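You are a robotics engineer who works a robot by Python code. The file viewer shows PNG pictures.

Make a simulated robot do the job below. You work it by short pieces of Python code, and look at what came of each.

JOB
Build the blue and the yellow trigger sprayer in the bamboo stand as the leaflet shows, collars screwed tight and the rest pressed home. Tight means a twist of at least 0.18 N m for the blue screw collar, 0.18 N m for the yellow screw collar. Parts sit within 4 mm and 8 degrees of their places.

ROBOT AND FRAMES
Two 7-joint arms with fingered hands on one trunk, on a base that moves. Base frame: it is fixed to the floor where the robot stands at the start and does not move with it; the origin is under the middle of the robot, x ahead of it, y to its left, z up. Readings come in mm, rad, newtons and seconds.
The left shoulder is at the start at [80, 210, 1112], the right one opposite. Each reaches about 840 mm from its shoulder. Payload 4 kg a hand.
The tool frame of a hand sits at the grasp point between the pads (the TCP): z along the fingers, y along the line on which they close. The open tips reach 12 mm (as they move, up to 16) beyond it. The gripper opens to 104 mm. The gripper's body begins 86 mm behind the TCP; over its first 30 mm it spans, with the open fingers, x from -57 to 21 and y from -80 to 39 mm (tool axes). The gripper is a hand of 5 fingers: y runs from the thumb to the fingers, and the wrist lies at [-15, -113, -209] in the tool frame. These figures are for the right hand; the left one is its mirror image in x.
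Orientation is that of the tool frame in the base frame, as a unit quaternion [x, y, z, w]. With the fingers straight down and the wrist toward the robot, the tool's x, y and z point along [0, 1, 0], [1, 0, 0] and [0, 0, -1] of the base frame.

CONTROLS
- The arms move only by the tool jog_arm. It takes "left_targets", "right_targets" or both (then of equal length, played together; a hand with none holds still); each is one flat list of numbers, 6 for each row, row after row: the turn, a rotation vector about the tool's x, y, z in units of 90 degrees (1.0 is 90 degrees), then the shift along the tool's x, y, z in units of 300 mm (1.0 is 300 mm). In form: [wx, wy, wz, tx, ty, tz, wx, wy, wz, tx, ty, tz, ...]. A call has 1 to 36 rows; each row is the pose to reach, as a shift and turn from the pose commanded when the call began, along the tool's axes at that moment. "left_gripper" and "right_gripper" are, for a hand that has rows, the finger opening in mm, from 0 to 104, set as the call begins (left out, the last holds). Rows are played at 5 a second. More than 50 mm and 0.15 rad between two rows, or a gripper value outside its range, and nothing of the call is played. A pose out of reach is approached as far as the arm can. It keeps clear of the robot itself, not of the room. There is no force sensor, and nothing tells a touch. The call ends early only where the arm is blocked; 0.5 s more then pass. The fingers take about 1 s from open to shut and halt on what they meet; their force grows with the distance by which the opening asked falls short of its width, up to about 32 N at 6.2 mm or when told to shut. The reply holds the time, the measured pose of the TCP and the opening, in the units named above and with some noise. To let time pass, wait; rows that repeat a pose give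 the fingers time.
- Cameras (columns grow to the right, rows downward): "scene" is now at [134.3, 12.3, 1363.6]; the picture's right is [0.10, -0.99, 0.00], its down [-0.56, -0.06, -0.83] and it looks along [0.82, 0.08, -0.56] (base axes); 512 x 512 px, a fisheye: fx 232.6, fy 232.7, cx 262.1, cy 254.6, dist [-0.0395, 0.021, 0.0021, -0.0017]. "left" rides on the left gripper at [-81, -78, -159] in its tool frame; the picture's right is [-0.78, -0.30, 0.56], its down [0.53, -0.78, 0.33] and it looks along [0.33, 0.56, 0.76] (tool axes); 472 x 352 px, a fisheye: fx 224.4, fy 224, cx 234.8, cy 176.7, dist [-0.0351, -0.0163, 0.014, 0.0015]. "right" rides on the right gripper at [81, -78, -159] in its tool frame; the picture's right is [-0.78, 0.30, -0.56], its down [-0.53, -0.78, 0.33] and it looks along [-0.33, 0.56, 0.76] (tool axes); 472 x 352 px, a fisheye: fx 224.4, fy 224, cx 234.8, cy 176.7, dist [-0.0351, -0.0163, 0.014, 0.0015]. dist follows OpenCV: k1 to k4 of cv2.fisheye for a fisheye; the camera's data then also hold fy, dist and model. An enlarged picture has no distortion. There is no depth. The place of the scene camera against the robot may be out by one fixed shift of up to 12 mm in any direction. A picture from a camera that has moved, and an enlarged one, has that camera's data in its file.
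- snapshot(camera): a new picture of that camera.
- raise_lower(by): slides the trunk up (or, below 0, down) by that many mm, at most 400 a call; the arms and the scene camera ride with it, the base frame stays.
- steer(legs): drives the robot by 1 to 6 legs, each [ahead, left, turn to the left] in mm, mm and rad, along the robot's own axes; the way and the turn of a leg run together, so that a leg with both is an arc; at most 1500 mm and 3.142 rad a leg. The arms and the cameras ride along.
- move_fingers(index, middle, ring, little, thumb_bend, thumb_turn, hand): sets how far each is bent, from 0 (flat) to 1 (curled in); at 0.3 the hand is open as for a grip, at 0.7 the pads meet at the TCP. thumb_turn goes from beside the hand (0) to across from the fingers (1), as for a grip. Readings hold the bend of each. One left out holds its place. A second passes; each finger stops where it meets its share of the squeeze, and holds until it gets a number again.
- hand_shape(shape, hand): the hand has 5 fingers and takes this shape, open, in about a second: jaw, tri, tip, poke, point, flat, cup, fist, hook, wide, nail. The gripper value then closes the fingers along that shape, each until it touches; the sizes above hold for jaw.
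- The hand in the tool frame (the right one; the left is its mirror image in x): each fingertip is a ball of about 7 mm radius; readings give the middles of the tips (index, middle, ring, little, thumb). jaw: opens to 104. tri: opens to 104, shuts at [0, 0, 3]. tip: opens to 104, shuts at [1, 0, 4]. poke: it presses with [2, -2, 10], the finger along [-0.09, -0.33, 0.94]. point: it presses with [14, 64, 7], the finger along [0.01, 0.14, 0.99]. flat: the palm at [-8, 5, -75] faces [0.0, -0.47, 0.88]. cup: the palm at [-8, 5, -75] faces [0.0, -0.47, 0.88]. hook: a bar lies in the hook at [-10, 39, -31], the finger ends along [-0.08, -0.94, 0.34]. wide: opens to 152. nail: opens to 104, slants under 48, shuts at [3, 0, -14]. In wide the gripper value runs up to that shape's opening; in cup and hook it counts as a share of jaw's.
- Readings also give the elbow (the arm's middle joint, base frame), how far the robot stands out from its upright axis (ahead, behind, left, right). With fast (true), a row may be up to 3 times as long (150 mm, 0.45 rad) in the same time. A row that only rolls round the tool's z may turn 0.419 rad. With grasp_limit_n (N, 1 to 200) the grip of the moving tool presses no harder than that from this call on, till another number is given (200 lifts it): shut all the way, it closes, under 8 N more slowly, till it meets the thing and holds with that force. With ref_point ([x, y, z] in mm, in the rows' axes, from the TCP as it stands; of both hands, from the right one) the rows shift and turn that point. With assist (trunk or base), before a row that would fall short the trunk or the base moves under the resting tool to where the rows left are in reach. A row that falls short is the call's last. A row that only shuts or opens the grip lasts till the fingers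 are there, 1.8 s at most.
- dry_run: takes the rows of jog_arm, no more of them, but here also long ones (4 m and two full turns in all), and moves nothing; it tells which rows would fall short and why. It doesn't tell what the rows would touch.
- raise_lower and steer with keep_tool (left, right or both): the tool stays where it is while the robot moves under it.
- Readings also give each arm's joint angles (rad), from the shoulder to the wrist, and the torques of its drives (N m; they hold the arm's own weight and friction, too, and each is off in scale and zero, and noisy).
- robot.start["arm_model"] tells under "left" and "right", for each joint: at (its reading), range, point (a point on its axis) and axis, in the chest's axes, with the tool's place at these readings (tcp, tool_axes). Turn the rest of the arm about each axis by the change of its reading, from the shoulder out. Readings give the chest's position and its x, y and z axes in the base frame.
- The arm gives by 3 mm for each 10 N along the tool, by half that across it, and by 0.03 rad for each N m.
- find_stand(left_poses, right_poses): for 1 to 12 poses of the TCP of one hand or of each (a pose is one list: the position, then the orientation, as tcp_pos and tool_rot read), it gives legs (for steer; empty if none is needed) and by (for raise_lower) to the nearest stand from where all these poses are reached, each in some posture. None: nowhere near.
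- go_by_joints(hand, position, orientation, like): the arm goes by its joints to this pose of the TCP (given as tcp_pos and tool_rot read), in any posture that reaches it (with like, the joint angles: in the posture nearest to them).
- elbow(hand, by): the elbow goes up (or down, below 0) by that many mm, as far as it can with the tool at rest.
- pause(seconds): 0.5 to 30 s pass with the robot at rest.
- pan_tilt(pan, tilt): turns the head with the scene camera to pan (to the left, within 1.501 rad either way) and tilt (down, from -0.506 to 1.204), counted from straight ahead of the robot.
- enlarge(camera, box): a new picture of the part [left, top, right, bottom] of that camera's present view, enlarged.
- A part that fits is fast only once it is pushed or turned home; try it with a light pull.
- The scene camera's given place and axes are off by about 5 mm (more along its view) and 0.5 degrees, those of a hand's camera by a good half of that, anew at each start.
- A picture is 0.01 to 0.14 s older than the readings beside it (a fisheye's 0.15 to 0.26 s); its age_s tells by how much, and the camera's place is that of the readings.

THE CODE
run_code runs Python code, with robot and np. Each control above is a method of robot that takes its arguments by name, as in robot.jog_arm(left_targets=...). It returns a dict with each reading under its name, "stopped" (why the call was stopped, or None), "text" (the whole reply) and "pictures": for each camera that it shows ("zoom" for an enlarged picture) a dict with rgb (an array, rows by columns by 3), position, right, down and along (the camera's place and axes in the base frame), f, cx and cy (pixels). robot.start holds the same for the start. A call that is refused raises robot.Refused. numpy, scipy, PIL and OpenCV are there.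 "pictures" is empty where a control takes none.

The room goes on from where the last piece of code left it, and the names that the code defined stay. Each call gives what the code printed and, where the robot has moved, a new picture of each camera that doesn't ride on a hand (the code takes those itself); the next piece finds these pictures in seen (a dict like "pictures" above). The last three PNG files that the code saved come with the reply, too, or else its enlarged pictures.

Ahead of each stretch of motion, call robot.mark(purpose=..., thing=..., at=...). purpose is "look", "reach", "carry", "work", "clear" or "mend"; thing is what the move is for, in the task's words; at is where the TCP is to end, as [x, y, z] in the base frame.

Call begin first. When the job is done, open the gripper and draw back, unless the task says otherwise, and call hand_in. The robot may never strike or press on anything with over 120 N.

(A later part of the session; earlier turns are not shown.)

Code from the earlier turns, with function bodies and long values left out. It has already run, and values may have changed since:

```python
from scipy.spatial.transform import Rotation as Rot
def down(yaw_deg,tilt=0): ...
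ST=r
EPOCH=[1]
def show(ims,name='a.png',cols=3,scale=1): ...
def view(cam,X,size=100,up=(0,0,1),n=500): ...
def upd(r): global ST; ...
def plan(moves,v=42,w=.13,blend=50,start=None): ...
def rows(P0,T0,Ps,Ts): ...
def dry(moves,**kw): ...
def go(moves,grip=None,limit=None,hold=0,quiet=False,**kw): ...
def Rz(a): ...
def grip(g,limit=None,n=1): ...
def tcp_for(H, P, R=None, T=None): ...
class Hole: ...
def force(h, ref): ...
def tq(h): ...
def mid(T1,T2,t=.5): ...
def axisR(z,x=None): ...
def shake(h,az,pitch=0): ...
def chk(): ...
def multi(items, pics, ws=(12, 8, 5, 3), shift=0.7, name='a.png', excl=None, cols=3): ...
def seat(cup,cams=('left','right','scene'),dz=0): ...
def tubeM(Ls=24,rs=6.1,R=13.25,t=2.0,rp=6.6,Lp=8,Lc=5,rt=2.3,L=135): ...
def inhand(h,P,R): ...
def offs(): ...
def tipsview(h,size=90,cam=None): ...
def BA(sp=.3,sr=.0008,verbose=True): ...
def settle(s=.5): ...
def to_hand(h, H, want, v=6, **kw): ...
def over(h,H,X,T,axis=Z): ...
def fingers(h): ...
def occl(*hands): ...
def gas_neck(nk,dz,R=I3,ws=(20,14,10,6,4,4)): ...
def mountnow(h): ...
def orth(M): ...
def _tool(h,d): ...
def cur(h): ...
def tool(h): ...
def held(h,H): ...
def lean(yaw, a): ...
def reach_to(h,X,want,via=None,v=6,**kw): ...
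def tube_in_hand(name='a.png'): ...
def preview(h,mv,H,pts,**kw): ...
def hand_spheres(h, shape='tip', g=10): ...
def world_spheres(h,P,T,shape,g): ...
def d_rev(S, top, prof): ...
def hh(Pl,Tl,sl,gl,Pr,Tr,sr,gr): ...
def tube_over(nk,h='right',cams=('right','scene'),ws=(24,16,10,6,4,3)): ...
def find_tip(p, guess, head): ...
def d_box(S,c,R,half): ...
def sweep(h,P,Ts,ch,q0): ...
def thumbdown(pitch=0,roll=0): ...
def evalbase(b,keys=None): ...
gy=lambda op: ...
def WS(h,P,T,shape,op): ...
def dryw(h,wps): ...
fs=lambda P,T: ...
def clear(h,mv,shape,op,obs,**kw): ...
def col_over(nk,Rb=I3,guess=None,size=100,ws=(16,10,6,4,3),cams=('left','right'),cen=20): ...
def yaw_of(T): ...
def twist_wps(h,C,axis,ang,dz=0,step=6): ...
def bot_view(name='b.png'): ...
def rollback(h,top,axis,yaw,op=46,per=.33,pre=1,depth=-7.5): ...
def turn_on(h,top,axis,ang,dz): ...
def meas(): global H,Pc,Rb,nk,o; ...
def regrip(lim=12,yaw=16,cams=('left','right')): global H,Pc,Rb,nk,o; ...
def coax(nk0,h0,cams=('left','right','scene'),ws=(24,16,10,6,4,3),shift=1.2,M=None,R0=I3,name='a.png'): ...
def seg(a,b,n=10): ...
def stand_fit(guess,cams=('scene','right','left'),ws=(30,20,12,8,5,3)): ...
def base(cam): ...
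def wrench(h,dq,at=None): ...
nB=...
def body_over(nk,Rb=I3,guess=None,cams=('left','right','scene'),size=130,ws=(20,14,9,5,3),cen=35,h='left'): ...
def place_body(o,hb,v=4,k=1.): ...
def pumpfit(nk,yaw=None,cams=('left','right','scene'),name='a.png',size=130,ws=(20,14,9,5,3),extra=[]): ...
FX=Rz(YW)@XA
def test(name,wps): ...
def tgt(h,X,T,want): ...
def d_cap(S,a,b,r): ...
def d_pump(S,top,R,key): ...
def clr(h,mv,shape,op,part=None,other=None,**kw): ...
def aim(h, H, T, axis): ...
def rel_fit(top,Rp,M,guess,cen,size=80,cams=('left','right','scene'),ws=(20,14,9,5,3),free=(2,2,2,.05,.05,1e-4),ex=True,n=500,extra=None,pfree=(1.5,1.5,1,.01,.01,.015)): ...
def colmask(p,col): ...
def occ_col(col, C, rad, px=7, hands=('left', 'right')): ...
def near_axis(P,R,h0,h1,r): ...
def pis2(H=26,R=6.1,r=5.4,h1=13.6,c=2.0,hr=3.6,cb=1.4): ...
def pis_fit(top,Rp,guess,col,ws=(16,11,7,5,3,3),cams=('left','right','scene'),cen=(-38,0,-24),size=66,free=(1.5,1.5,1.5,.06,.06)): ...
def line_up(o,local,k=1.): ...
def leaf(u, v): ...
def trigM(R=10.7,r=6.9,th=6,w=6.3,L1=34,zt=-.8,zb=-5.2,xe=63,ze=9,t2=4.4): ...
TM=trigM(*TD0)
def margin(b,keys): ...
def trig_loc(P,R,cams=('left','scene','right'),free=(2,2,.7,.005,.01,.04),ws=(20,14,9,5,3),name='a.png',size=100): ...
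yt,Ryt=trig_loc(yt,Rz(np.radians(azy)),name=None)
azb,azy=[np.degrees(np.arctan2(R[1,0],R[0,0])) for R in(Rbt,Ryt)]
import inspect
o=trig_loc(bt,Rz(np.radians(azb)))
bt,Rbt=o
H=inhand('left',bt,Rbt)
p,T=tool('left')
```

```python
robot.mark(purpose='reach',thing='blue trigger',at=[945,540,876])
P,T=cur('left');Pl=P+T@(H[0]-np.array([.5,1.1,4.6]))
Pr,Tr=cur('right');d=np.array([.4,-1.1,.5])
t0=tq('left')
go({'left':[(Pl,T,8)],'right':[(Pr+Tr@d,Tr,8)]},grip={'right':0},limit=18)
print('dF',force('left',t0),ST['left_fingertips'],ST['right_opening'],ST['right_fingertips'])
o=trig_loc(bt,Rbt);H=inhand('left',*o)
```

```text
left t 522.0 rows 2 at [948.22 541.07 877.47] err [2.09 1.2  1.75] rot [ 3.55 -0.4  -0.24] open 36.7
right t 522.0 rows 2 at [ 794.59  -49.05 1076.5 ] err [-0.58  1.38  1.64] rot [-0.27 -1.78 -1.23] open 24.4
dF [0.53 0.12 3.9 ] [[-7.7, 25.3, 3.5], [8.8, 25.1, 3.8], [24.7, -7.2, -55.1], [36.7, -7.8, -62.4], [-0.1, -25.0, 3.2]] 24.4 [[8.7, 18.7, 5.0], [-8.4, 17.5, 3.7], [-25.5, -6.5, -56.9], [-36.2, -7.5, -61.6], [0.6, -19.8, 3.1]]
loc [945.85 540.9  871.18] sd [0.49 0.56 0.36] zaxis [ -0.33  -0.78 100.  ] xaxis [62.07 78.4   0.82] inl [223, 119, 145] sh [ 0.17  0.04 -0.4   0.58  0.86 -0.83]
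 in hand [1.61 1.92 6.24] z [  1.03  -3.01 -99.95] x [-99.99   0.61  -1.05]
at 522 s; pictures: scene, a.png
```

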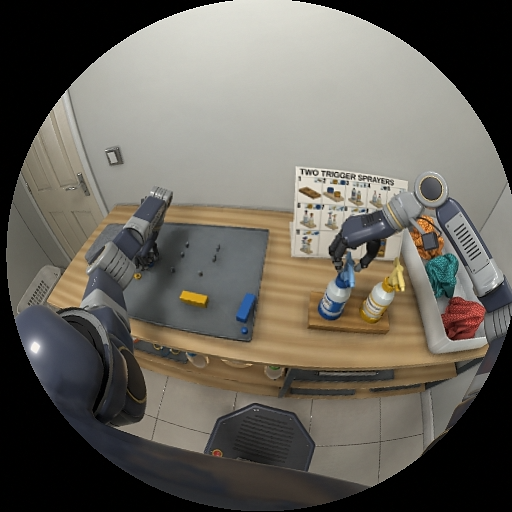

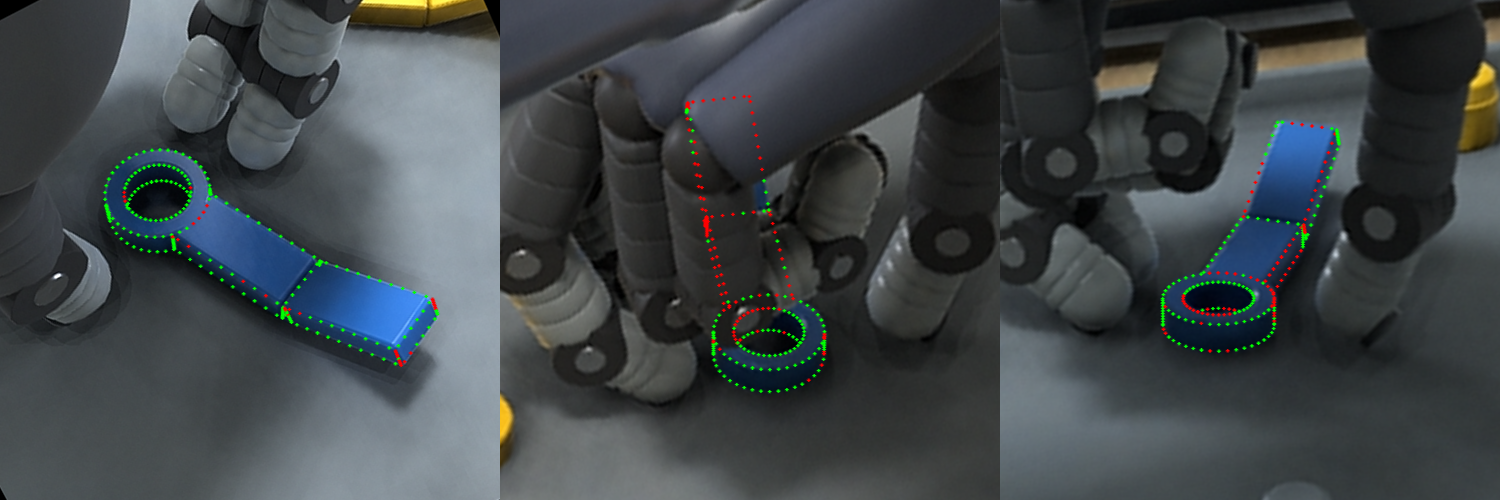

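```python
EPOCH[0]+=1
o=trig_loc(bt,Rbt,name=None);H=inhand('left',*o);print(cur('left')[0],ST['t'])
```

```text
loc [945.85 540.91 871.18] sd [0.49 0.56 0.37] zaxis [ -0.35  -0.77 100.  ] xaxis [62.04 78.43  0.83] inl [221, 120, 141] sh [ 0.22  0.03 -0.38  0.57  0.88 -0.82]
 in hand [1.21 1.96 6.22] z [  1.08  -2.93 -99.95] x [-99.99   0.61  -1.09]
[948.02 540.74 877.44] 522.0
at 522 s; pictures: 2060_zoom.png, 2062_zoom.png, 2063_zoom.png
```

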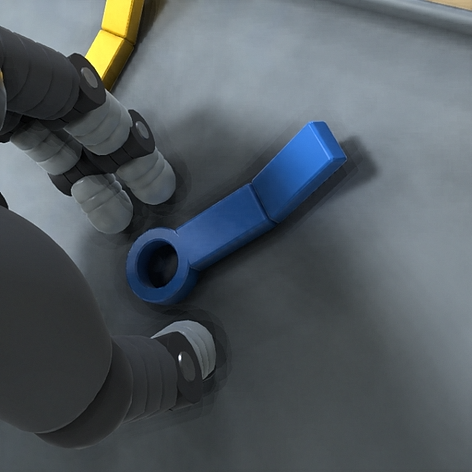

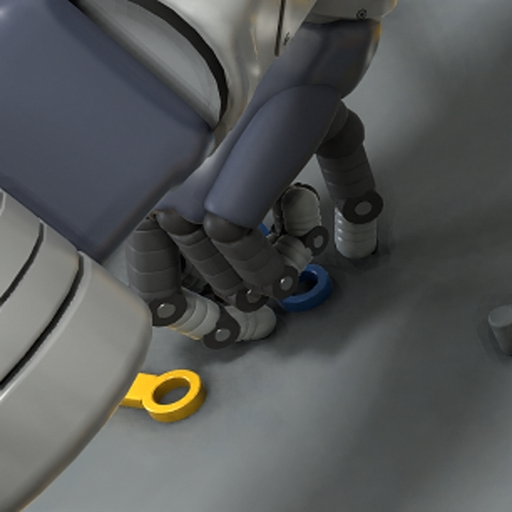

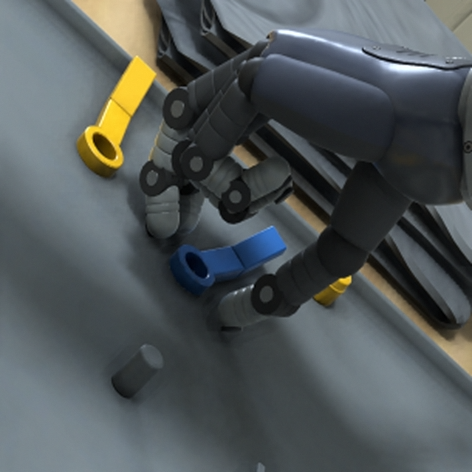

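```python
r=upd(robot.jog_arm(left_targets=[0,0,0,.6/300,.7/300,.6/300],left_gripper=0.,grasp_limit_n=7))
print(ST['left_opening'],ST['left_fingertips'],ST['t'])
o=trig_loc(*o);H=inhand('left',*o)
```

```text
24.4 [[-9.6, 19.0, 3.5], [9.2, 17.1, 3.9], [24.7, -7.2, -55.1], [36.7, -7.8, -62.4], [0.2, -18.9, 2.8]] 522.9
loc [946.32 540.39 871.  ] sd [0.5  0.57 0.38] zaxis [ -0.34  -0.76 100.  ] xaxis [62.01 78.45  0.8 ] inl [190, 111, 84] sh [ 0.36 -0.83  0.03  0.35  1.35 -0.39]
 in hand [ 0.53 -0.98  6.18] z [  0.94  -2.93 -99.95] x [-99.99   0.51  -0.96]
at 523 s; pictures: scene, a.png
```

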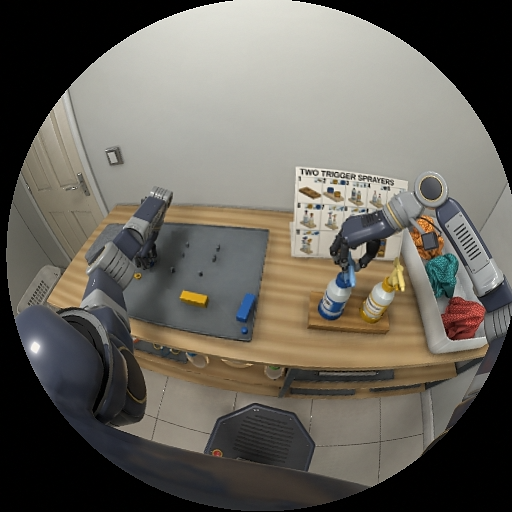

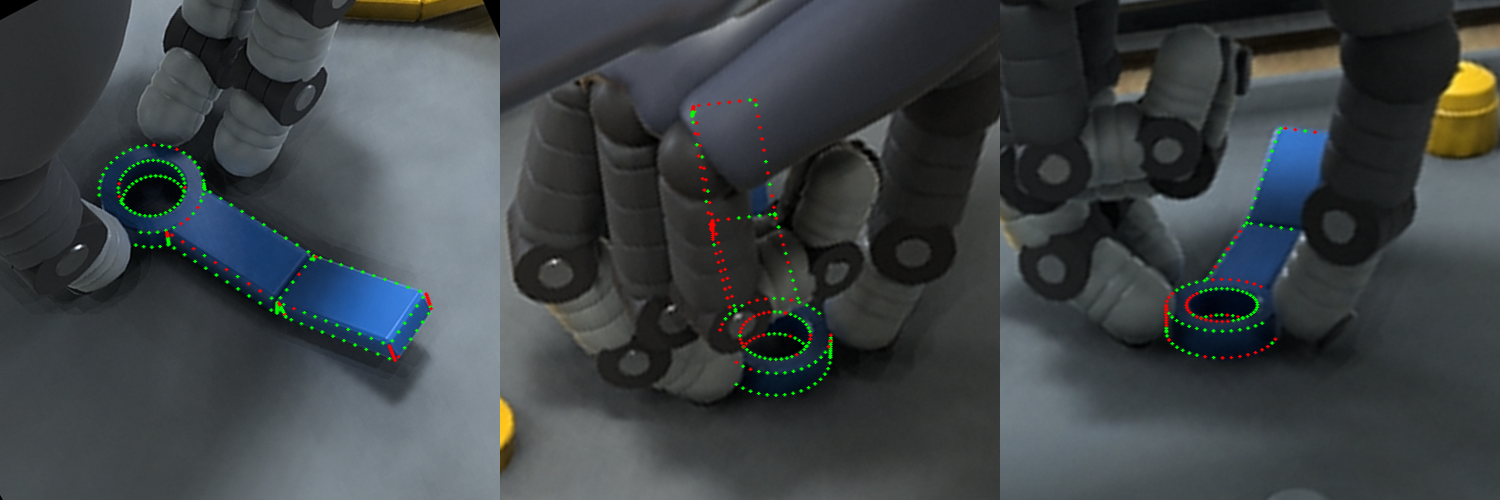

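```python
robot.mark(purpose='carry',thing='blue trigger',at=[745,-42,1079])
P,T=cur('left');go({'left':[(P+[0,0,8],T,6),(P+[0,0,36],T,16)]},blend=4)
print(ST['left_opening'],ST['left_fingertips'])
o=trig_loc(*held('left',H),free=(2,2,2,.06,.06,.06));H=inhand('left',*o)
```

```text
left t 524.8 rows 5 at [947.63 540.46 910.3 ] err [ 1.87 -1.07 -2.85] rot [-3.43 -1.97 -2.64] open 0.0
0.0 [[-8.3, 3.2, 4.3], [9.2, 4.7, 4.7], [24.7, -7.2, -55.1], [36.3, -8.0, -61.7], [-0.2, -7.0, 2.7]]
loc [947.8  539.75 904.44] sd [0.54 0.61 0.62] zaxis [ 0.63  1.27 99.99] xaxis [67.72 73.57 -1.36] inl [61, 23, 9] sh [-0.75  0.11 -1.27 -0.6   0.47  0.51]
 in hand [ 0.42 -0.4   5.88] z [ -1.1   -2.78 -99.96] x [-99.77  -6.67   1.28]
at 525 s; pictures: scene, a.png
```

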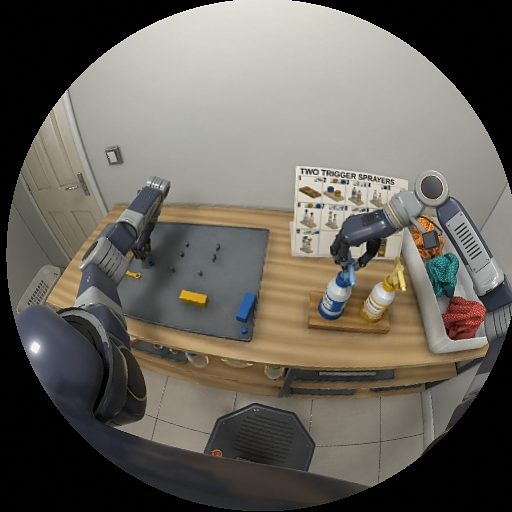

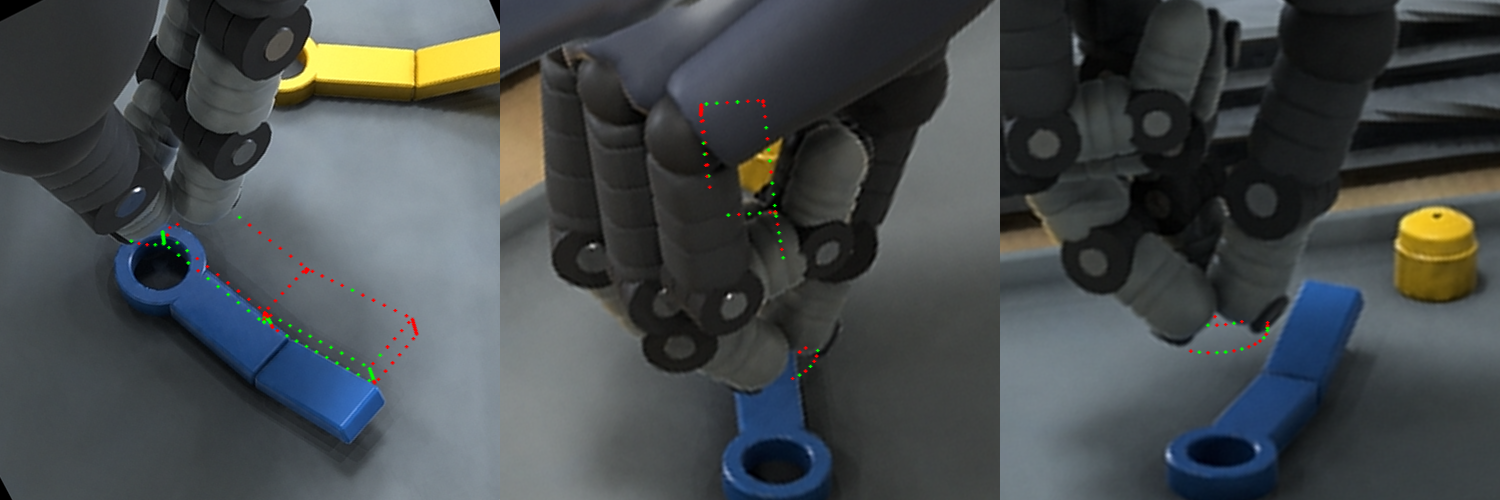

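```python
o=trig_loc(bt,Rbt);bt,Rbt=o
for m in TM: print(type(m).__name__,{k:(np.round(v,2).tolist() if isinstance(v,np.ndarray) and v.size<40 else (v if not isinstance(v,np.ndarray) else v.shape)) for k,v in m.__dict__.items()})
azb=np.degrees(np.arctan2(Rbt[1,0],Rbt[0,0]));print(azb)
def trig_T(az,lean=10):
    T=down(az+90,0);a=np.radians(az);ax=np.array([np.sin(a),-np.cos(a),0])
    return Rot.from_rotvec(ax*np.radians(lean)).as_matrix()@T
T=trig_T(azb);print(T)
G=bt+Rbt@np.array([49,0,2.9]);print(G)
Pg=G-T@np.array([0,0,3.5])
test('blue',[(Pg+[0,0,16],T),(Pg,T)])
Ty=trig_T(azy);Gy=yt+Rz(np.radians(azy))@np.array([49,0,2.9]);test('yellow',[(Gy+[0,0,20],Ty),(Gy,Ty)])
print(ST['left_joint angles'])
```

```text
loc [945.08 538.78 871.67] sd [0.51 0.57 0.44] zaxis [  0.14  -0.1  100.  ] xaxis [65.49 75.57 -0.02] inl [97, 72, 59] sh [-1.55  0.49 -1.19 -0.95 -0.24  0.07]
Rev {'pr': [[6.91, -5.83], [10.88, -5.83], [10.88, 0.0], [6.91, 0.0]], 'o': [0.0, 0.0, 0.0], 'a': [0.0, 0.0, 1.0], 'skip': (), 'nosil': (3,)}
Prism {'p': [[9.0, -0.35], [36.3, -0.35], [36.3, -5.6], [9.0, -5.6]], 'y': (np.float64(-6.38), np.float64(6.38)), 'skip': (0, 3)}
Prism {'p': [[36.6, -0.35], [60.3, 10.2], [62.23, 5.81], [38.53, -4.74]], 'y': (np.float64(-6.38), np.float64(6.38)), 'skip': (0, 3)}
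49.08546261665637
[[-0.64 -0.76  0.11]
 [-0.74  0.65  0.13]
 [-0.17  0.   -0.98]]
[977.17 575.8  874.56]
blue every row is in reach
yellow every row is in reach
[0.782, 1.323, -1.199, 0.55, 0.709, -2.002, 2.349]
at 525 s; pictures: scene, a.png
```

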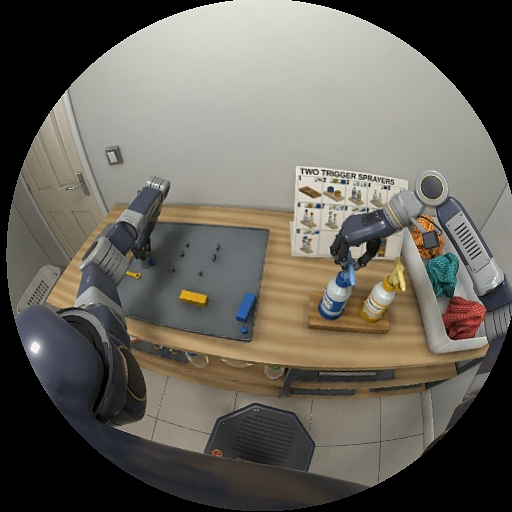

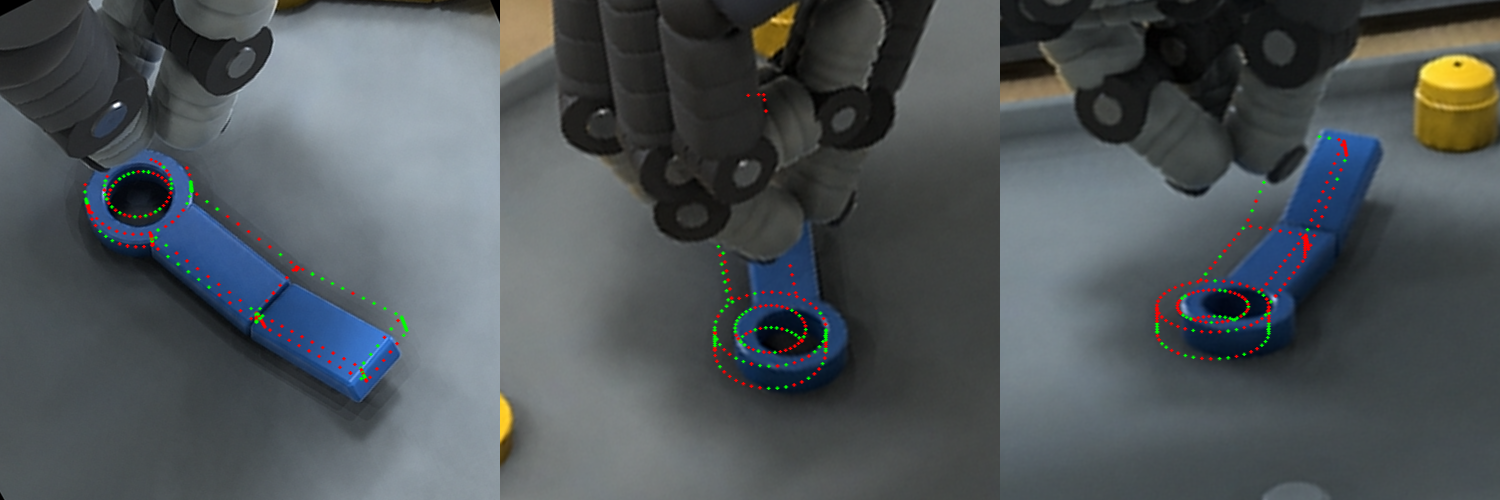

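```python
o=trig_loc(bt+[2.5,-3.3,-.5],Rz(np.radians(46)),free=(3,3,.5,.005,.01,.08),ws=(24,16,10,6,4,3));o=trig_loc(*o);bt,Rbt=o
azb=np.degrees(np.arctan2(Rbt[1,0],Rbt[0,0]));print(azb)
```

```text
loc [948.08 537.06 871.37] sd [0.51 0.57 0.34] zaxis [ -0.23  -0.45 100.  ] xaxis [69.07 72.31  0.48] inl [210, 136, 153] sh [ 0.31 -0.44 -0.35  0.63  1.03 -0.78]
loc [948.13 537.1  871.51] sd [0.5  0.56 0.39] zaxis [ -0.2   -0.54 100.  ] xaxis [68.98 72.4   0.53] inl [212, 134, 151] sh [ 0.25 -0.35 -0.35  0.77  0.96 -0.57]
46.38653957991725
at 525 s; pictures: a.png
```

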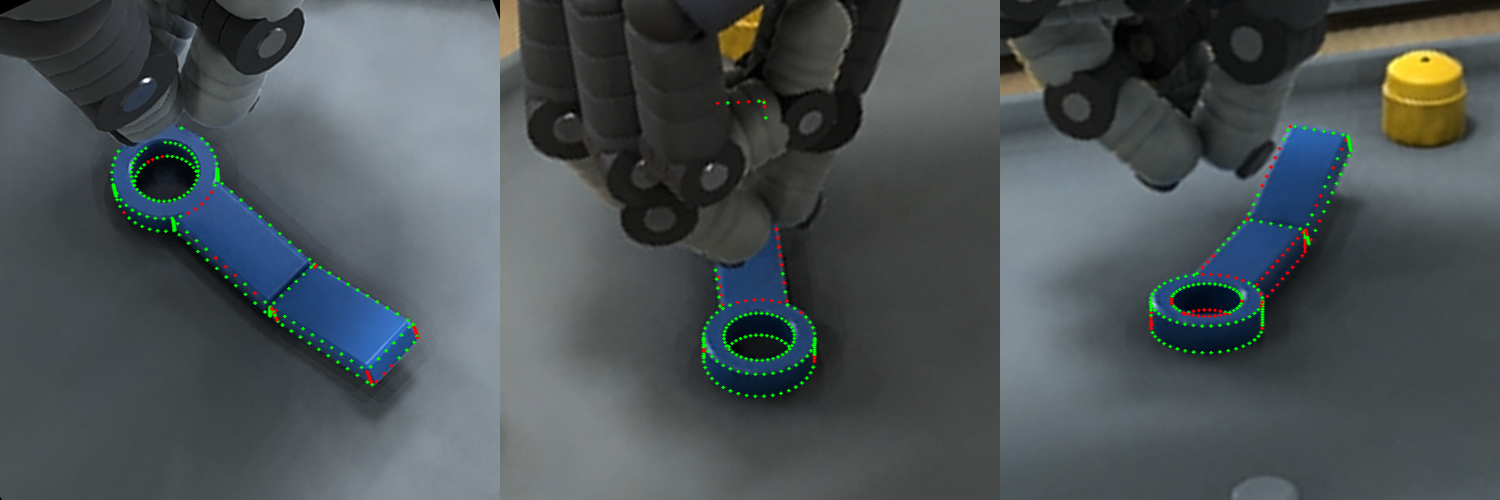

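```python
T=trig_T(azb,14);GP=np.array([50.3,0,3.8]);G=bt+Rbt@GP
Pg=tgt('left',G,T,(0,-.3,3.6))
robot.mark(purpose='mend',thing='blue trigger',at=Pg.round().tolist())
mv={'left':[(Pg+[-4,-4,30],T,25),(Pg+[0,0,3.5],T,10)]}
dry(mv,blend=14)
go(mv,grip={'left':27},limit=200,blend=14);settle()
o=trig_loc(bt,Rbt);H=inhand('left',*o);print('grip point in tool',H[0]+H[1]@GP,ST['left_fingertips'])
```

```text
6 rows: every row is in reach
left fingertips at the last pose, as now bent (base frame): [[987.0, 582.0, 882.0], [975.0, 570.0, 879.0], [961.0, 541.0, 933.0], [953.0, 531.0, 937.0], [986.0, 571.0, 881.0]]
left t 526.8 rows 6 at [981.08 573.02 883.35] err [-0.92 -0.06  0.78] rot [-3.89 -0.95  5.43] open 24.4
loc [948.25 536.45 871.72] sd [0.51 0.58 0.49] zaxis [ -0.3   -0.49 100.  ] xaxis [68.63 72.73  0.56] inl [54, 174, 146] sh [-0.17 -0.11 -0.8   0.73  0.96 -0.5 ]
 in hand [50.33 -1.29 -0.32] z [-23.42  -0.45 -97.22] x [-97.22  -0.09  23.42]
grip point in tool [ 0.54 -1.36  7.76] [[-9.2, 19.9, 4.6], [8.8, 21.0, 4.4], [24.7, -7.2, -55.1], [36.3, -8.0, -61.7], [0.1, -20.9, 3.3]]
at 527 s; pictures: scene, a.png
```

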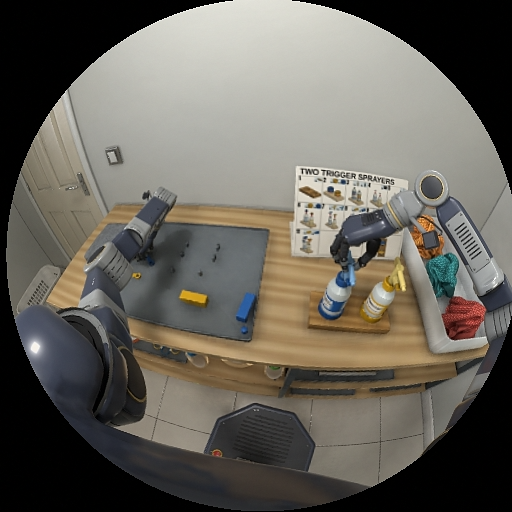

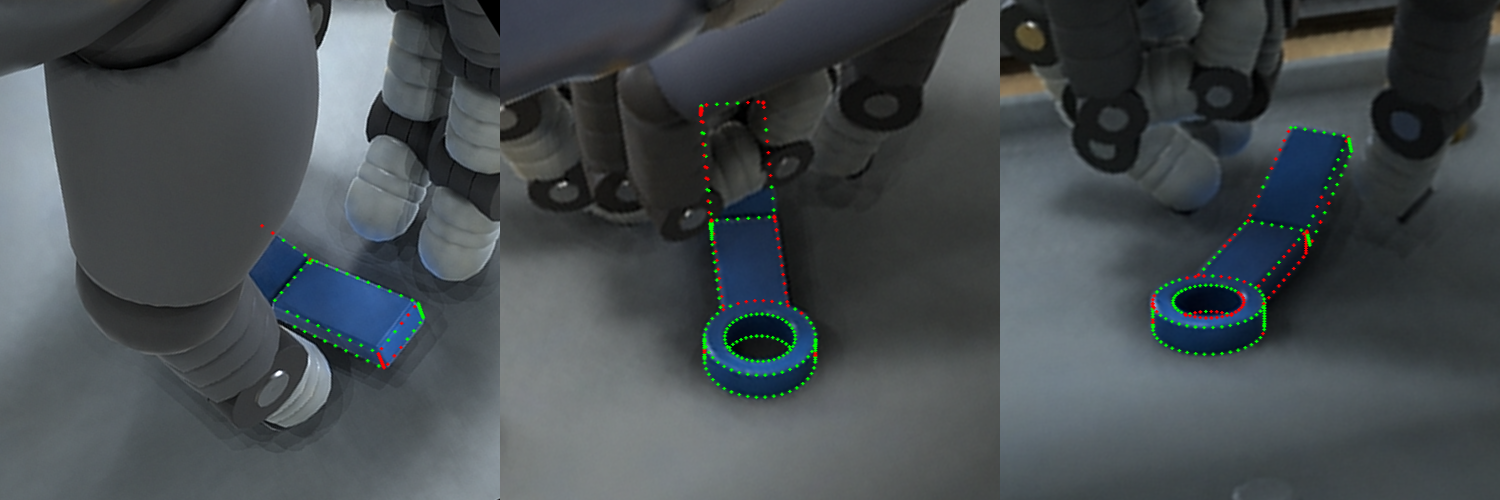

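```python
g=H[0]+H[1]@GP
to_hand('left',g,(0,-.5,4.1),v=5)
grip({'left':0},limit=8)
o=trig_loc(*o);H=inhand('left',*o);print('grip point in tool',H[0]+H[1]@GP)
tp=np.array(ST['left_fingertips'])[[0,1,4]];print('tips in trigger frame',(tp-H[0])@H[1])
```

```text
left t 527.8 rows 1 at [981.79 572.01 879.17] err [ 0.07 -0.64 -0.61] rot [1.67 1.94 0.74] open 24.7
left t 529.3 open 6.9 tips [[-9.0, 9.7, 5.1], [7.7, 12.5, 4.2], [24.7, -6.9, -59.7], [35.0, -7.5, -66.0], [-0.1, -12.1, 2.9]] at [981.4, 572.3, 879.1]
loc [946.25 537.12 872.26] sd [0.52 0.58 0.5 ] zaxis [ 0.82  0.93 99.99] xaxis [71.53 69.87 -1.24] inl [27, 94, 116] sh [ 0.07  0.05  0.71  1.07 -0.7  -1.71]
 in hand [49.74  1.89 -5.36] z [-25.13  -0.06 -96.79] x [-96.7   -4.23  25.11]
grip point in tool [ 0.14 -0.24  3.59]
tips in trigger frame [[ 59.1   10.32   4.63]
 [ 42.61  12.43   1.31]
 [ 50.86 -11.85   4.54]]
at 529 s; pictures: scene, a.png
```

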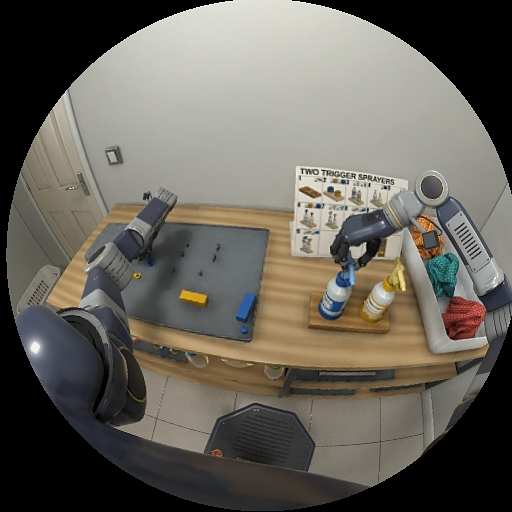

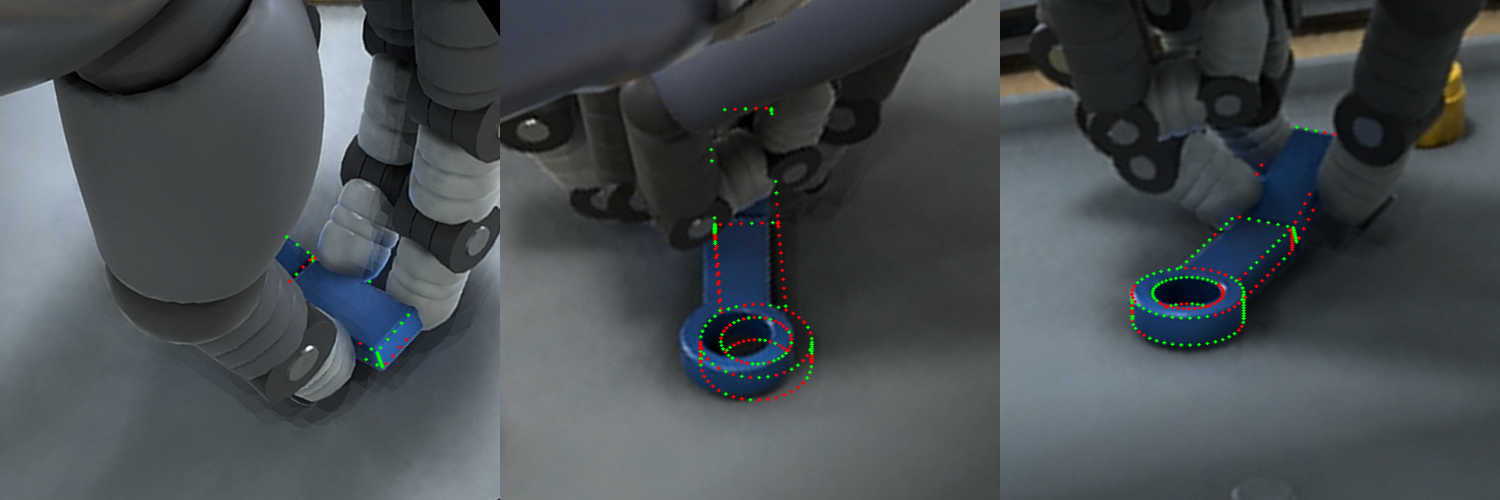

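```python
o=trig_loc(o[0]+[-2,2.2,-.5],o[1]@Rz(np.radians(-3)),free=(2,2,.7,.02,.02,.06),name=None);H=inhand('left',*o)
robot.mark(purpose='carry',thing='blue trigger',at=[735,-42,1030])
P,T=cur('left');go({'left':[(P+[0,0,8],T,7),(P+[-4,-6,40],T,16)]},blend=4)
print(ST['left_opening'],ST['left_fingertips'])
o=trig_loc(*held('left',H),free=(2,2,2,.06,.06,.06));H=inhand('left',*o)
```

```text
loc [945.13 539.34 872.29] sd [0.52 0.59 0.5 ] zaxis [-0.42  2.72 99.96] xaxis [75.25 65.84 -1.47] inl [24, 179, 132] sh [-0.47 -0.1  -0.76  0.32  0.96 -0.95]
 in hand [48.91  4.23 -5.18] z [-25.56   2.06 -96.66] x [-96.27  -9.7   25.25]
left t 530.7 rows 5 at [976.16 565.91 919.46] err [-1.43 -0.03  0.5 ] rot [-1.03 -2.03 -0.58] open 8.3
8.3 [[-8.2, 9.9, 4.1], [8.8, 12.4, 4.5], [24.6, -4.9, -64.9], [37.8, -5.2, -70.8], [-0.2, -13.3, 3.1]]
loc [939.62 532.89 911.97] sd [0.53 0.62 0.66] zaxis [ 0.42  2.34 99.97] xaxis [73.89 67.35 -1.89] inl [25, 106, 66] sh [ 0.04 -0.48  0.63 -1.87 -0.73  1.98]
 in hand [49.45  3.98 -4.51] z [-25.91   0.98 -96.58] x [-96.32  -7.62  25.77]
at 531 s; pictures: scene, a.png
```

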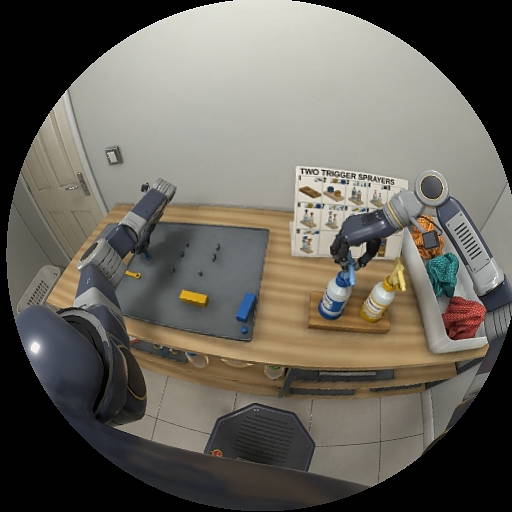

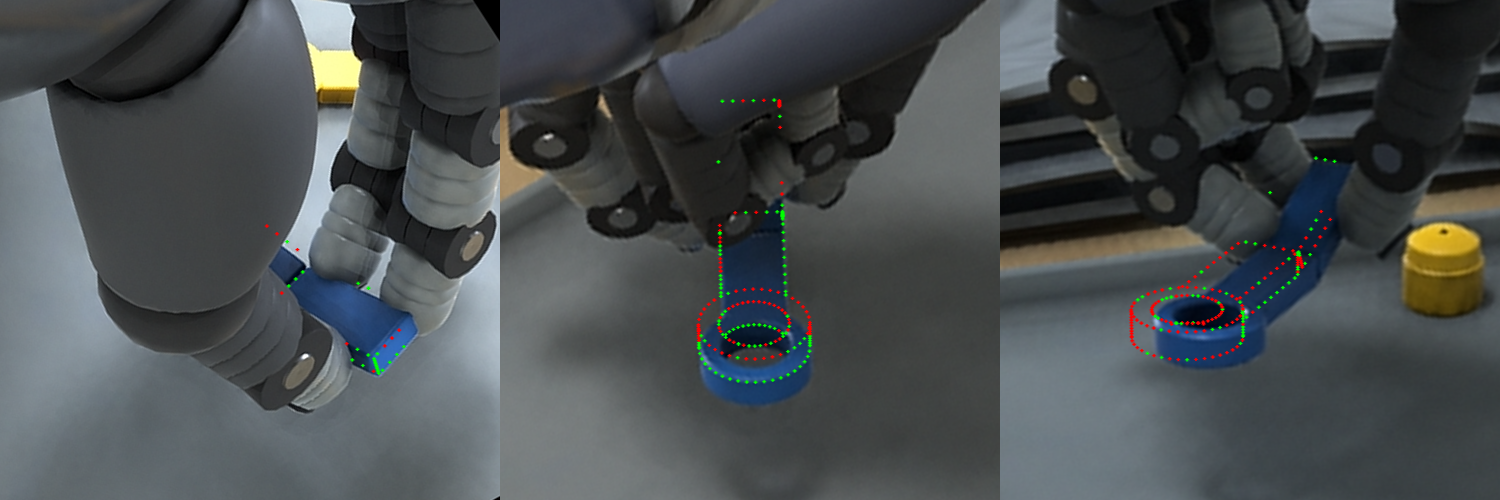

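```python
def piv(P,R,local,rv):
    c=P+R@np.array(local,float);D=R@Rot.from_rotvec(np.radians(rv)).as_matrix()@R.T
    return c+D@(P-c),D@R
g=piv(*o,(55,0,5),(0,-7,2))
o=trig_loc(g[0]+[0,0,-.5],g[1],free=(2,2,2,.08,.08,.08),ws=(24,16,10,6,4,3));o=trig_loc(*o,free=(2,2,2,.08,.08,.08));H=inhand('left',*o)
tp=np.array(ST['left_fingertips'])[[0,1,4]];print('tips in trigger frame',(tp-H[0])@H[1])
```

```text
loc [940.79 531.66 908.61] sd [0.52 0.61 0.66] zaxis [-1.41  3.37 99.93] xaxis [73.4  67.9  -1.26] inl [15, 185, 133] sh [-0.16 -1.55 -0.83 -0.02  1.89  0.13]
loc [940.78 531.93 908.86] sd [0.52 0.61 0.66] zaxis [-1.62  3.62 99.92] xaxis [73.36 67.94 -1.27] inl [15, 187, 128] sh [ 0.45 -1.53 -0.62  0.28  2.04  0.47]
 in hand [50.1   2.5  -1.46] z [-25.45   3.34 -96.65] x [-96.54  -6.82  25.19]
tips in trigger frame [[ 57.18  11.01   9.71]
 [ 40.69  12.55   5.08]
 [ 50.78 -12.63   7.86]]
at 531 s; pictures: a.png
```

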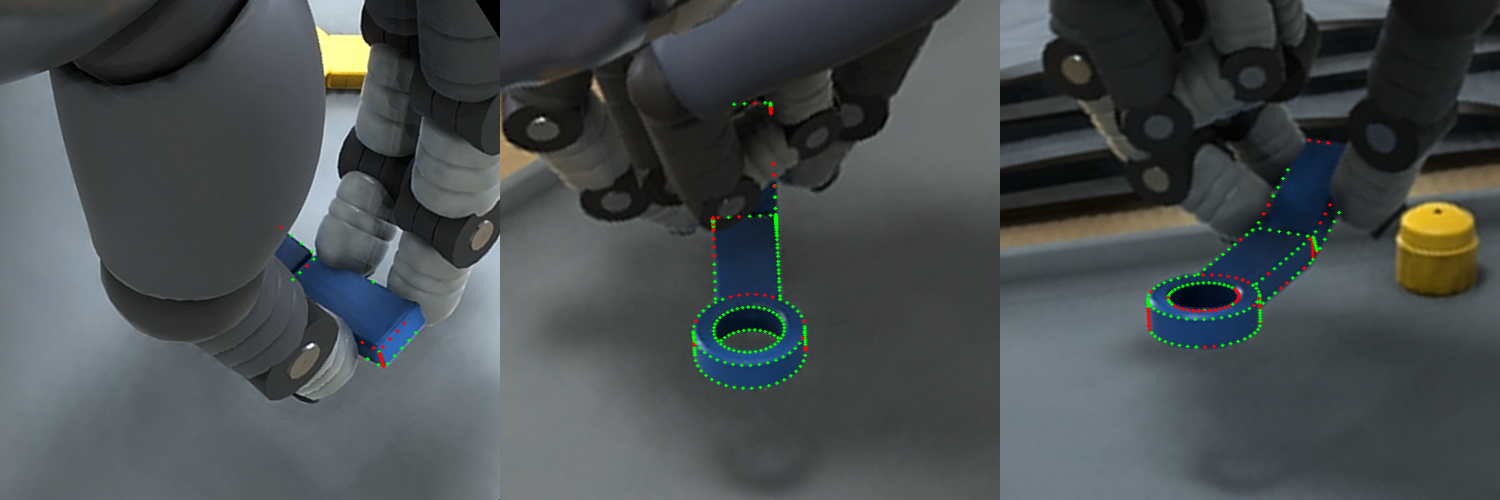

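```python
def handview(h,want=(0,0,4),size=60,n=600):
    p,T=tool(h);return view(h,p+T@np.array(want,float),size,up=tuple(-T[:,2]),n=n)
a=handview('left');settle(1.);b=handview('left')
print(ST['left_opening'],ST['left_fingertips'],cur('left')[0])
o=trig_loc(*held('left',H),free=(2,2,2,.08,.08,.08),name='b.png');H=inhand('left',*o)
tp=np.array(ST['left_fingertips'])[[0,1,4]];print('tips in trigger frame',(tp-H[0])@H[1])
show([a['rgb'],b['rgb']],'a.png',2)
```

```text
6.6 [[-8.2, 9.9, 4.1], [8.8, 12.4, 4.5], [25.1, -4.3, -65.9], [37.8, -5.2, -70.8], [-0.2, -13.3, 3.1]] [977.34 566.19 920.48]
loc [941.23 532.64 912.5 ] sd [0.52 0.61 0.65] zaxis [ 0.61  1.44 99.99] xaxis [74.27 66.95 -1.41] inl [17, 176, 141] sh [-0.3  -0.32 -0.72  0.61  0.86 -0.86]
 in hand [49.66  3.35 -4.02] z [-25.33   0.45 -96.74] x [-96.42  -8.29  25.21]
tips in trigger frame [[ 57.29  11.3    6.83]
 [ 40.8   12.46   2.15]
 [ 51.25 -12.47   5.67]]
at 532 s; pictures: scene, b.png, a.png
```

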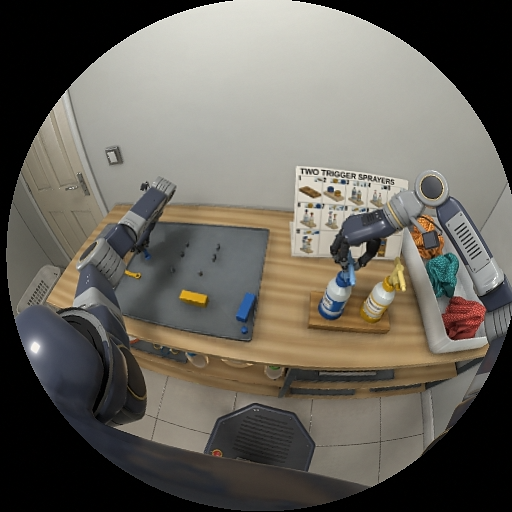

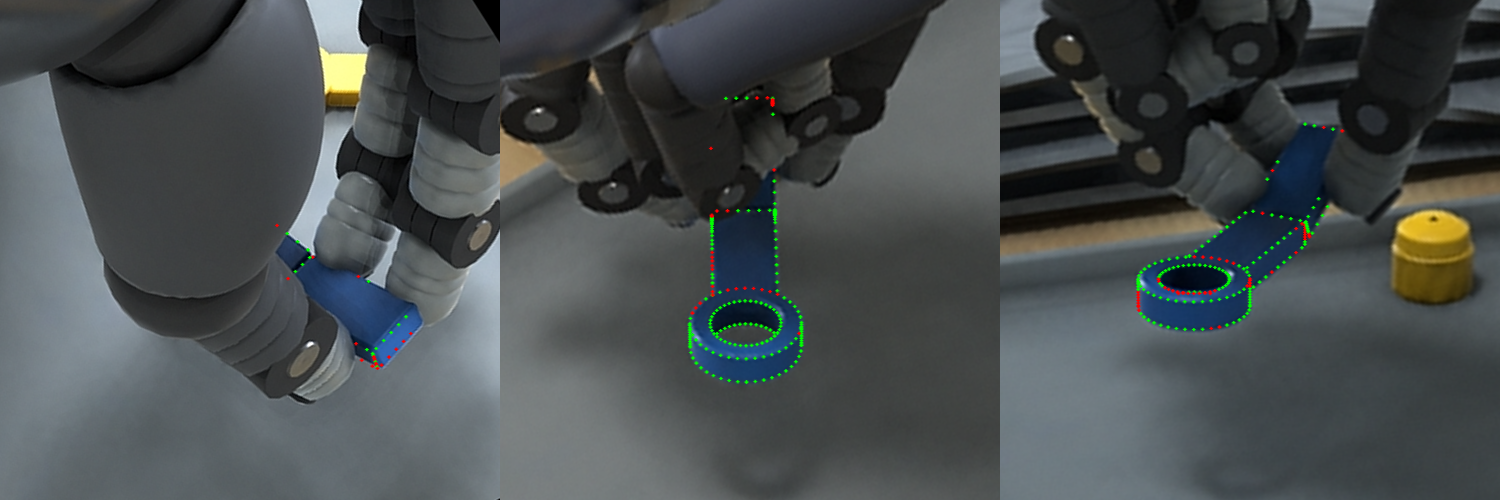

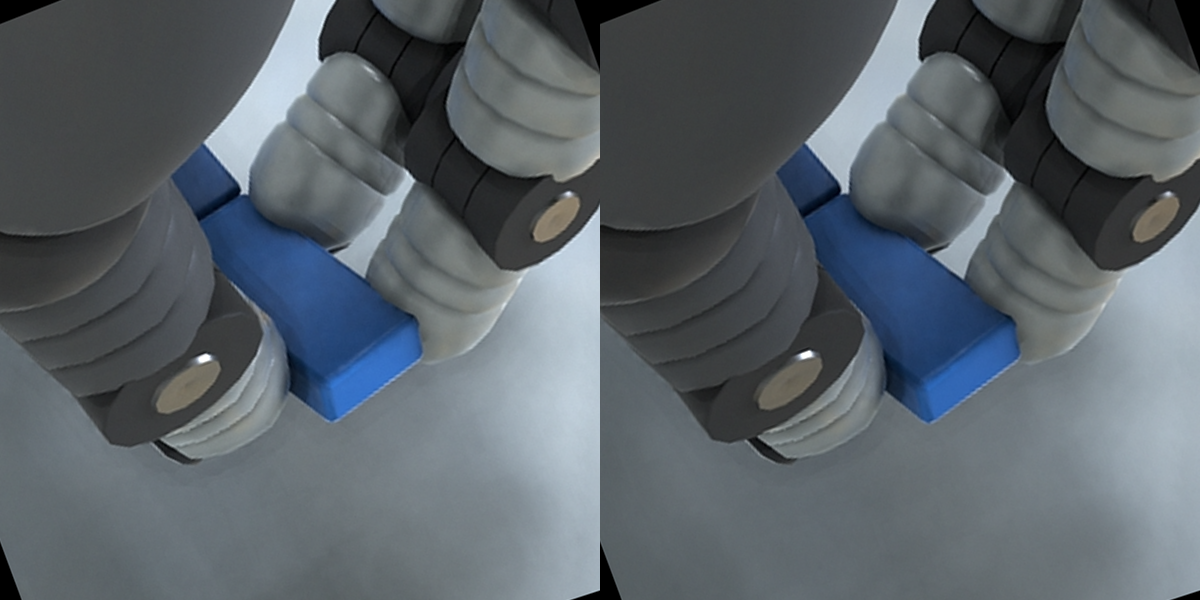

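```python
Htb=H
PBt,RBt=pumpfit(nB,cams=('right','scene','left'))
RT=np.array([[0,0,-1.],[0,-1,0],[-1,0,0]]) # trigger axes in the pump frame
def trig_pose(top,Rp,H,x):
    return tcp_for(H,top+Rp@np.array([x,0,-6.7]),R=Rp@RT)
Pp,Tp=trig_pose(PBt,RBt,Htb,-80);print(Pp,Tp)
P0,T0=cur('left')
part=np.array([np.r_[Htb[0]+Htb[1]@np.array(q[:3],float),q[3]] for q in [(0,0,-3,11),(18,0,-3,7),(30,0,-3,7),(42,0,0,7),(55,0,5,7)]])
mv={'left':[(P0+[-30,-60,70],T0),((770,190,1060),mid(T0,Tp,.4)),((690,30,1035),mid(T0,Tp,.85)),(Pp-FX*22,Tp,30),(Pp,Tp,12)]}
dry(mv,blend=60);clr('left',mv,'tri',8,part=part,other=('tri',24),blend=60)
```

```text
neck [ 797.84  -49.85 1026.69] top [ 798.63  -49.49 1085.68] axis [ 1.35  0.61 99.99] yaw err 2.0 inl [315, 350]
[ 709.48  -42.89 1030.96] [[ 0.27 -0.09  0.96]
 [ 0.06 -0.99 -0.11]
 [ 0.96  0.09 -0.26]]
26 rows: left hand would fall short: row 12, 13, 14, 15, 16, 17, 18, 19, 20, 21, 22, 23, 24, 25, 26 (row 12: the arm would meet the robot's body; short by 16.0 mm and 0.07 rad; another posture of the arm reaches the last pose; with assist the robot looks for a place from which the rows are in reach)
left fingertips at the last pose, as now bent (base frame): [[710.0, -53.0, 1019.0], [714.0, -54.0, 1035.0], [654.0, -30.0, 1067.0], [651.0, -27.0, 1080.0], [713.0, -30.0, 1025.0]]
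Y [578, 558, 536, 519, 505, 488, 450, 413, 377, 343, 311, 287, 269, 253, 240, 226, 212, 199, 186, 173, 159, 144, 127, 108, 101, 99]
B [459, 435, 415, 399, 385, 363, 325, 288, 253, 221, 192, 172, 152, 134, 119, 105, 92, 79, 68, 58, 48, 38, 29, 21, 10, 4]
hand [416, 387, 362, 341, 324, 308, 294, 275, 245, 207, 172, 145, 126, 110, 98, 88, 80, 75, 72, 70, 69, 68, 69, 66, 56, 50]
low [913, 942, 965, 980, 989, 999, 1008, 1015, 1022, 1029, 1034, 1036, 1035, 1033, 1031, 1028, 1025, 1022, 1020, 1018, 1011, 993, 977, 965, 964, 964]
at 532 s; pictures: scene, a.png
```

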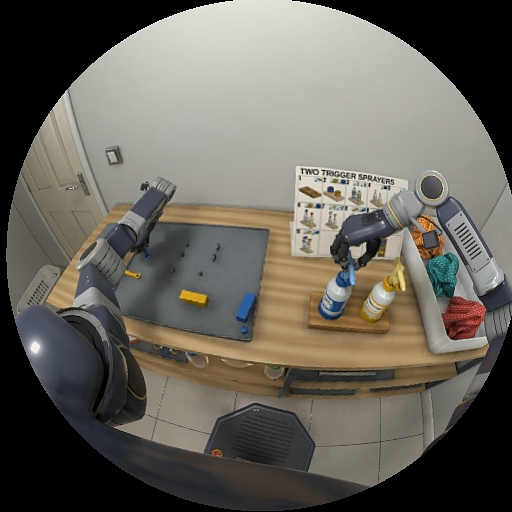

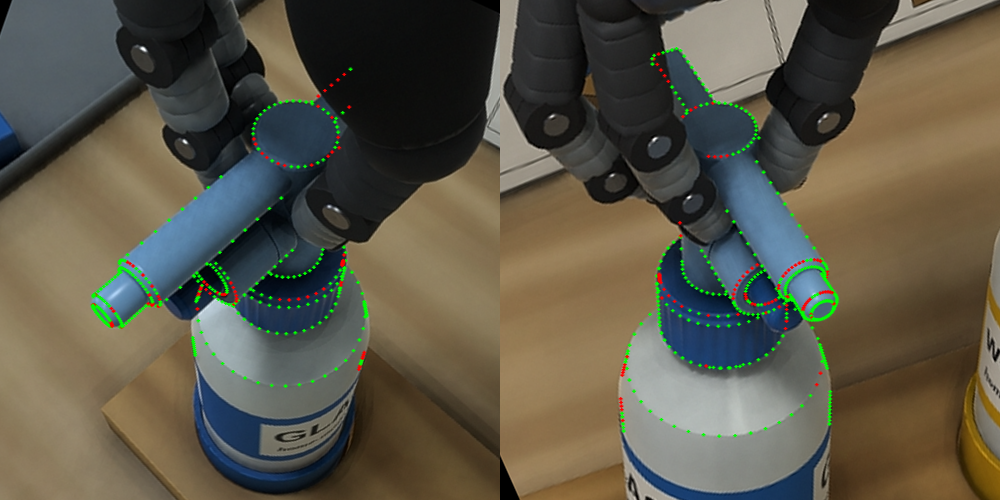

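```python
def trymv(name,mv,**kw):
    pl=plan(mv,**kw);a={h+'_targets':rows(*cur(h),*pl[h])[-36:].ravel().tolist() for h in pl}
    r=robot.dry_run(**a);t=r['text'].split('\n')[0];print(name,len(list(pl.values())[0][0]),t[:60],'...',t[t.find('('):][:150] if '(' in t else '');return 'every row' in t
print(ST['left_joint angles'],ST['left_elbow'] if 'left_elbow' in ST else [k for k in ST])
for a,b,c,d in [((830,230,1060),.25,(720,40,1050),.65),((830,200,1080),.3,(715,30,1060),.7),((800,180,1100),.3,(705,20,1075),.75),((850,200,1050),.4,(730,40,1040),.8),((850,200,1050),.2,(730,40,1040),.5),((800,150,1080),.15,(700,0,1050),.5)]:
    mv={'left':[(P0+[-30,-60,70],T0),(a,mid(T0,Tp,b)),(c,mid(T0,Tp,d)),(Pp-FX*14,Tp,30),(Pp,Tp,12)]}
    trymv(str((a,b,c,d)),mv,blend=60)
```

```text
[0.806, 1.316, -1.283, 0.648, 0.599, -1.883, 2.442] [712.2, 477.9, 1124.0]
((830, 230, 1060), 0.25, (720, 40, 1050), 0.65) 26 left hand would fall short: row 13, 14, 15, 16, 17, 18, 19,  ... (row 13: the arm would meet the robot's body; short by 28.0 mm and 0.122 rad; another posture of the arm reaches the last pose; with assist the robot 
((830, 200, 1080), 0.3, (715, 30, 1060), 0.7) 26 left hand would fall short: row 11, 12, 13, 14, 15, 16, 17,  ... (row 11: the arm would meet the robot's body; short by 6.0 mm and 0.017 rad; another posture of the arm reaches the last pose; with assist the robot l
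((800, 180, 1100), 0.3, (705, 20, 1075), 0.75) 27 left hand would fall short: row 11, 12, 13, 14, 15, 16, 17,  ... (row 11: the arm would meet the robot's body; short by 18.0 mm and 0.035 rad; another posture of the arm reaches the last pose; with assist the robot 
((850, 200, 1050), 0.4, (730, 40, 1040), 0.8) 24 left hand would fall short: row 18, 19, 20, 21, 22, 23, 24 ( ... (row 18: the arm would meet the robot's body; short by 11.0 mm and 0.052 rad; another posture of the arm reaches the last pose; with assist the robot 
((850, 200, 1050), 0.2, (730, 40, 1040), 0.5) 28 left hand would fall short: row 18, 19, 20, 21, 22, 23, 24,  ... (row 18: the arm would meet the robot's body; short by 4.0 mm and 0.035 rad; another posture of the arm reaches the last pose; with assist the robot l
((800, 150, 1080), 0.15, (700, 0, 1050), 0.5) 30 left hand would fall short: row 12, 13, 14, 15, 16, 17, 18,  ... (row 12: the arm would meet the robot's body; short by 10.0 mm and 0.017 rad; another posture of the arm reaches the last pose; with assist the robot
at 532 s; pictures: scene
```

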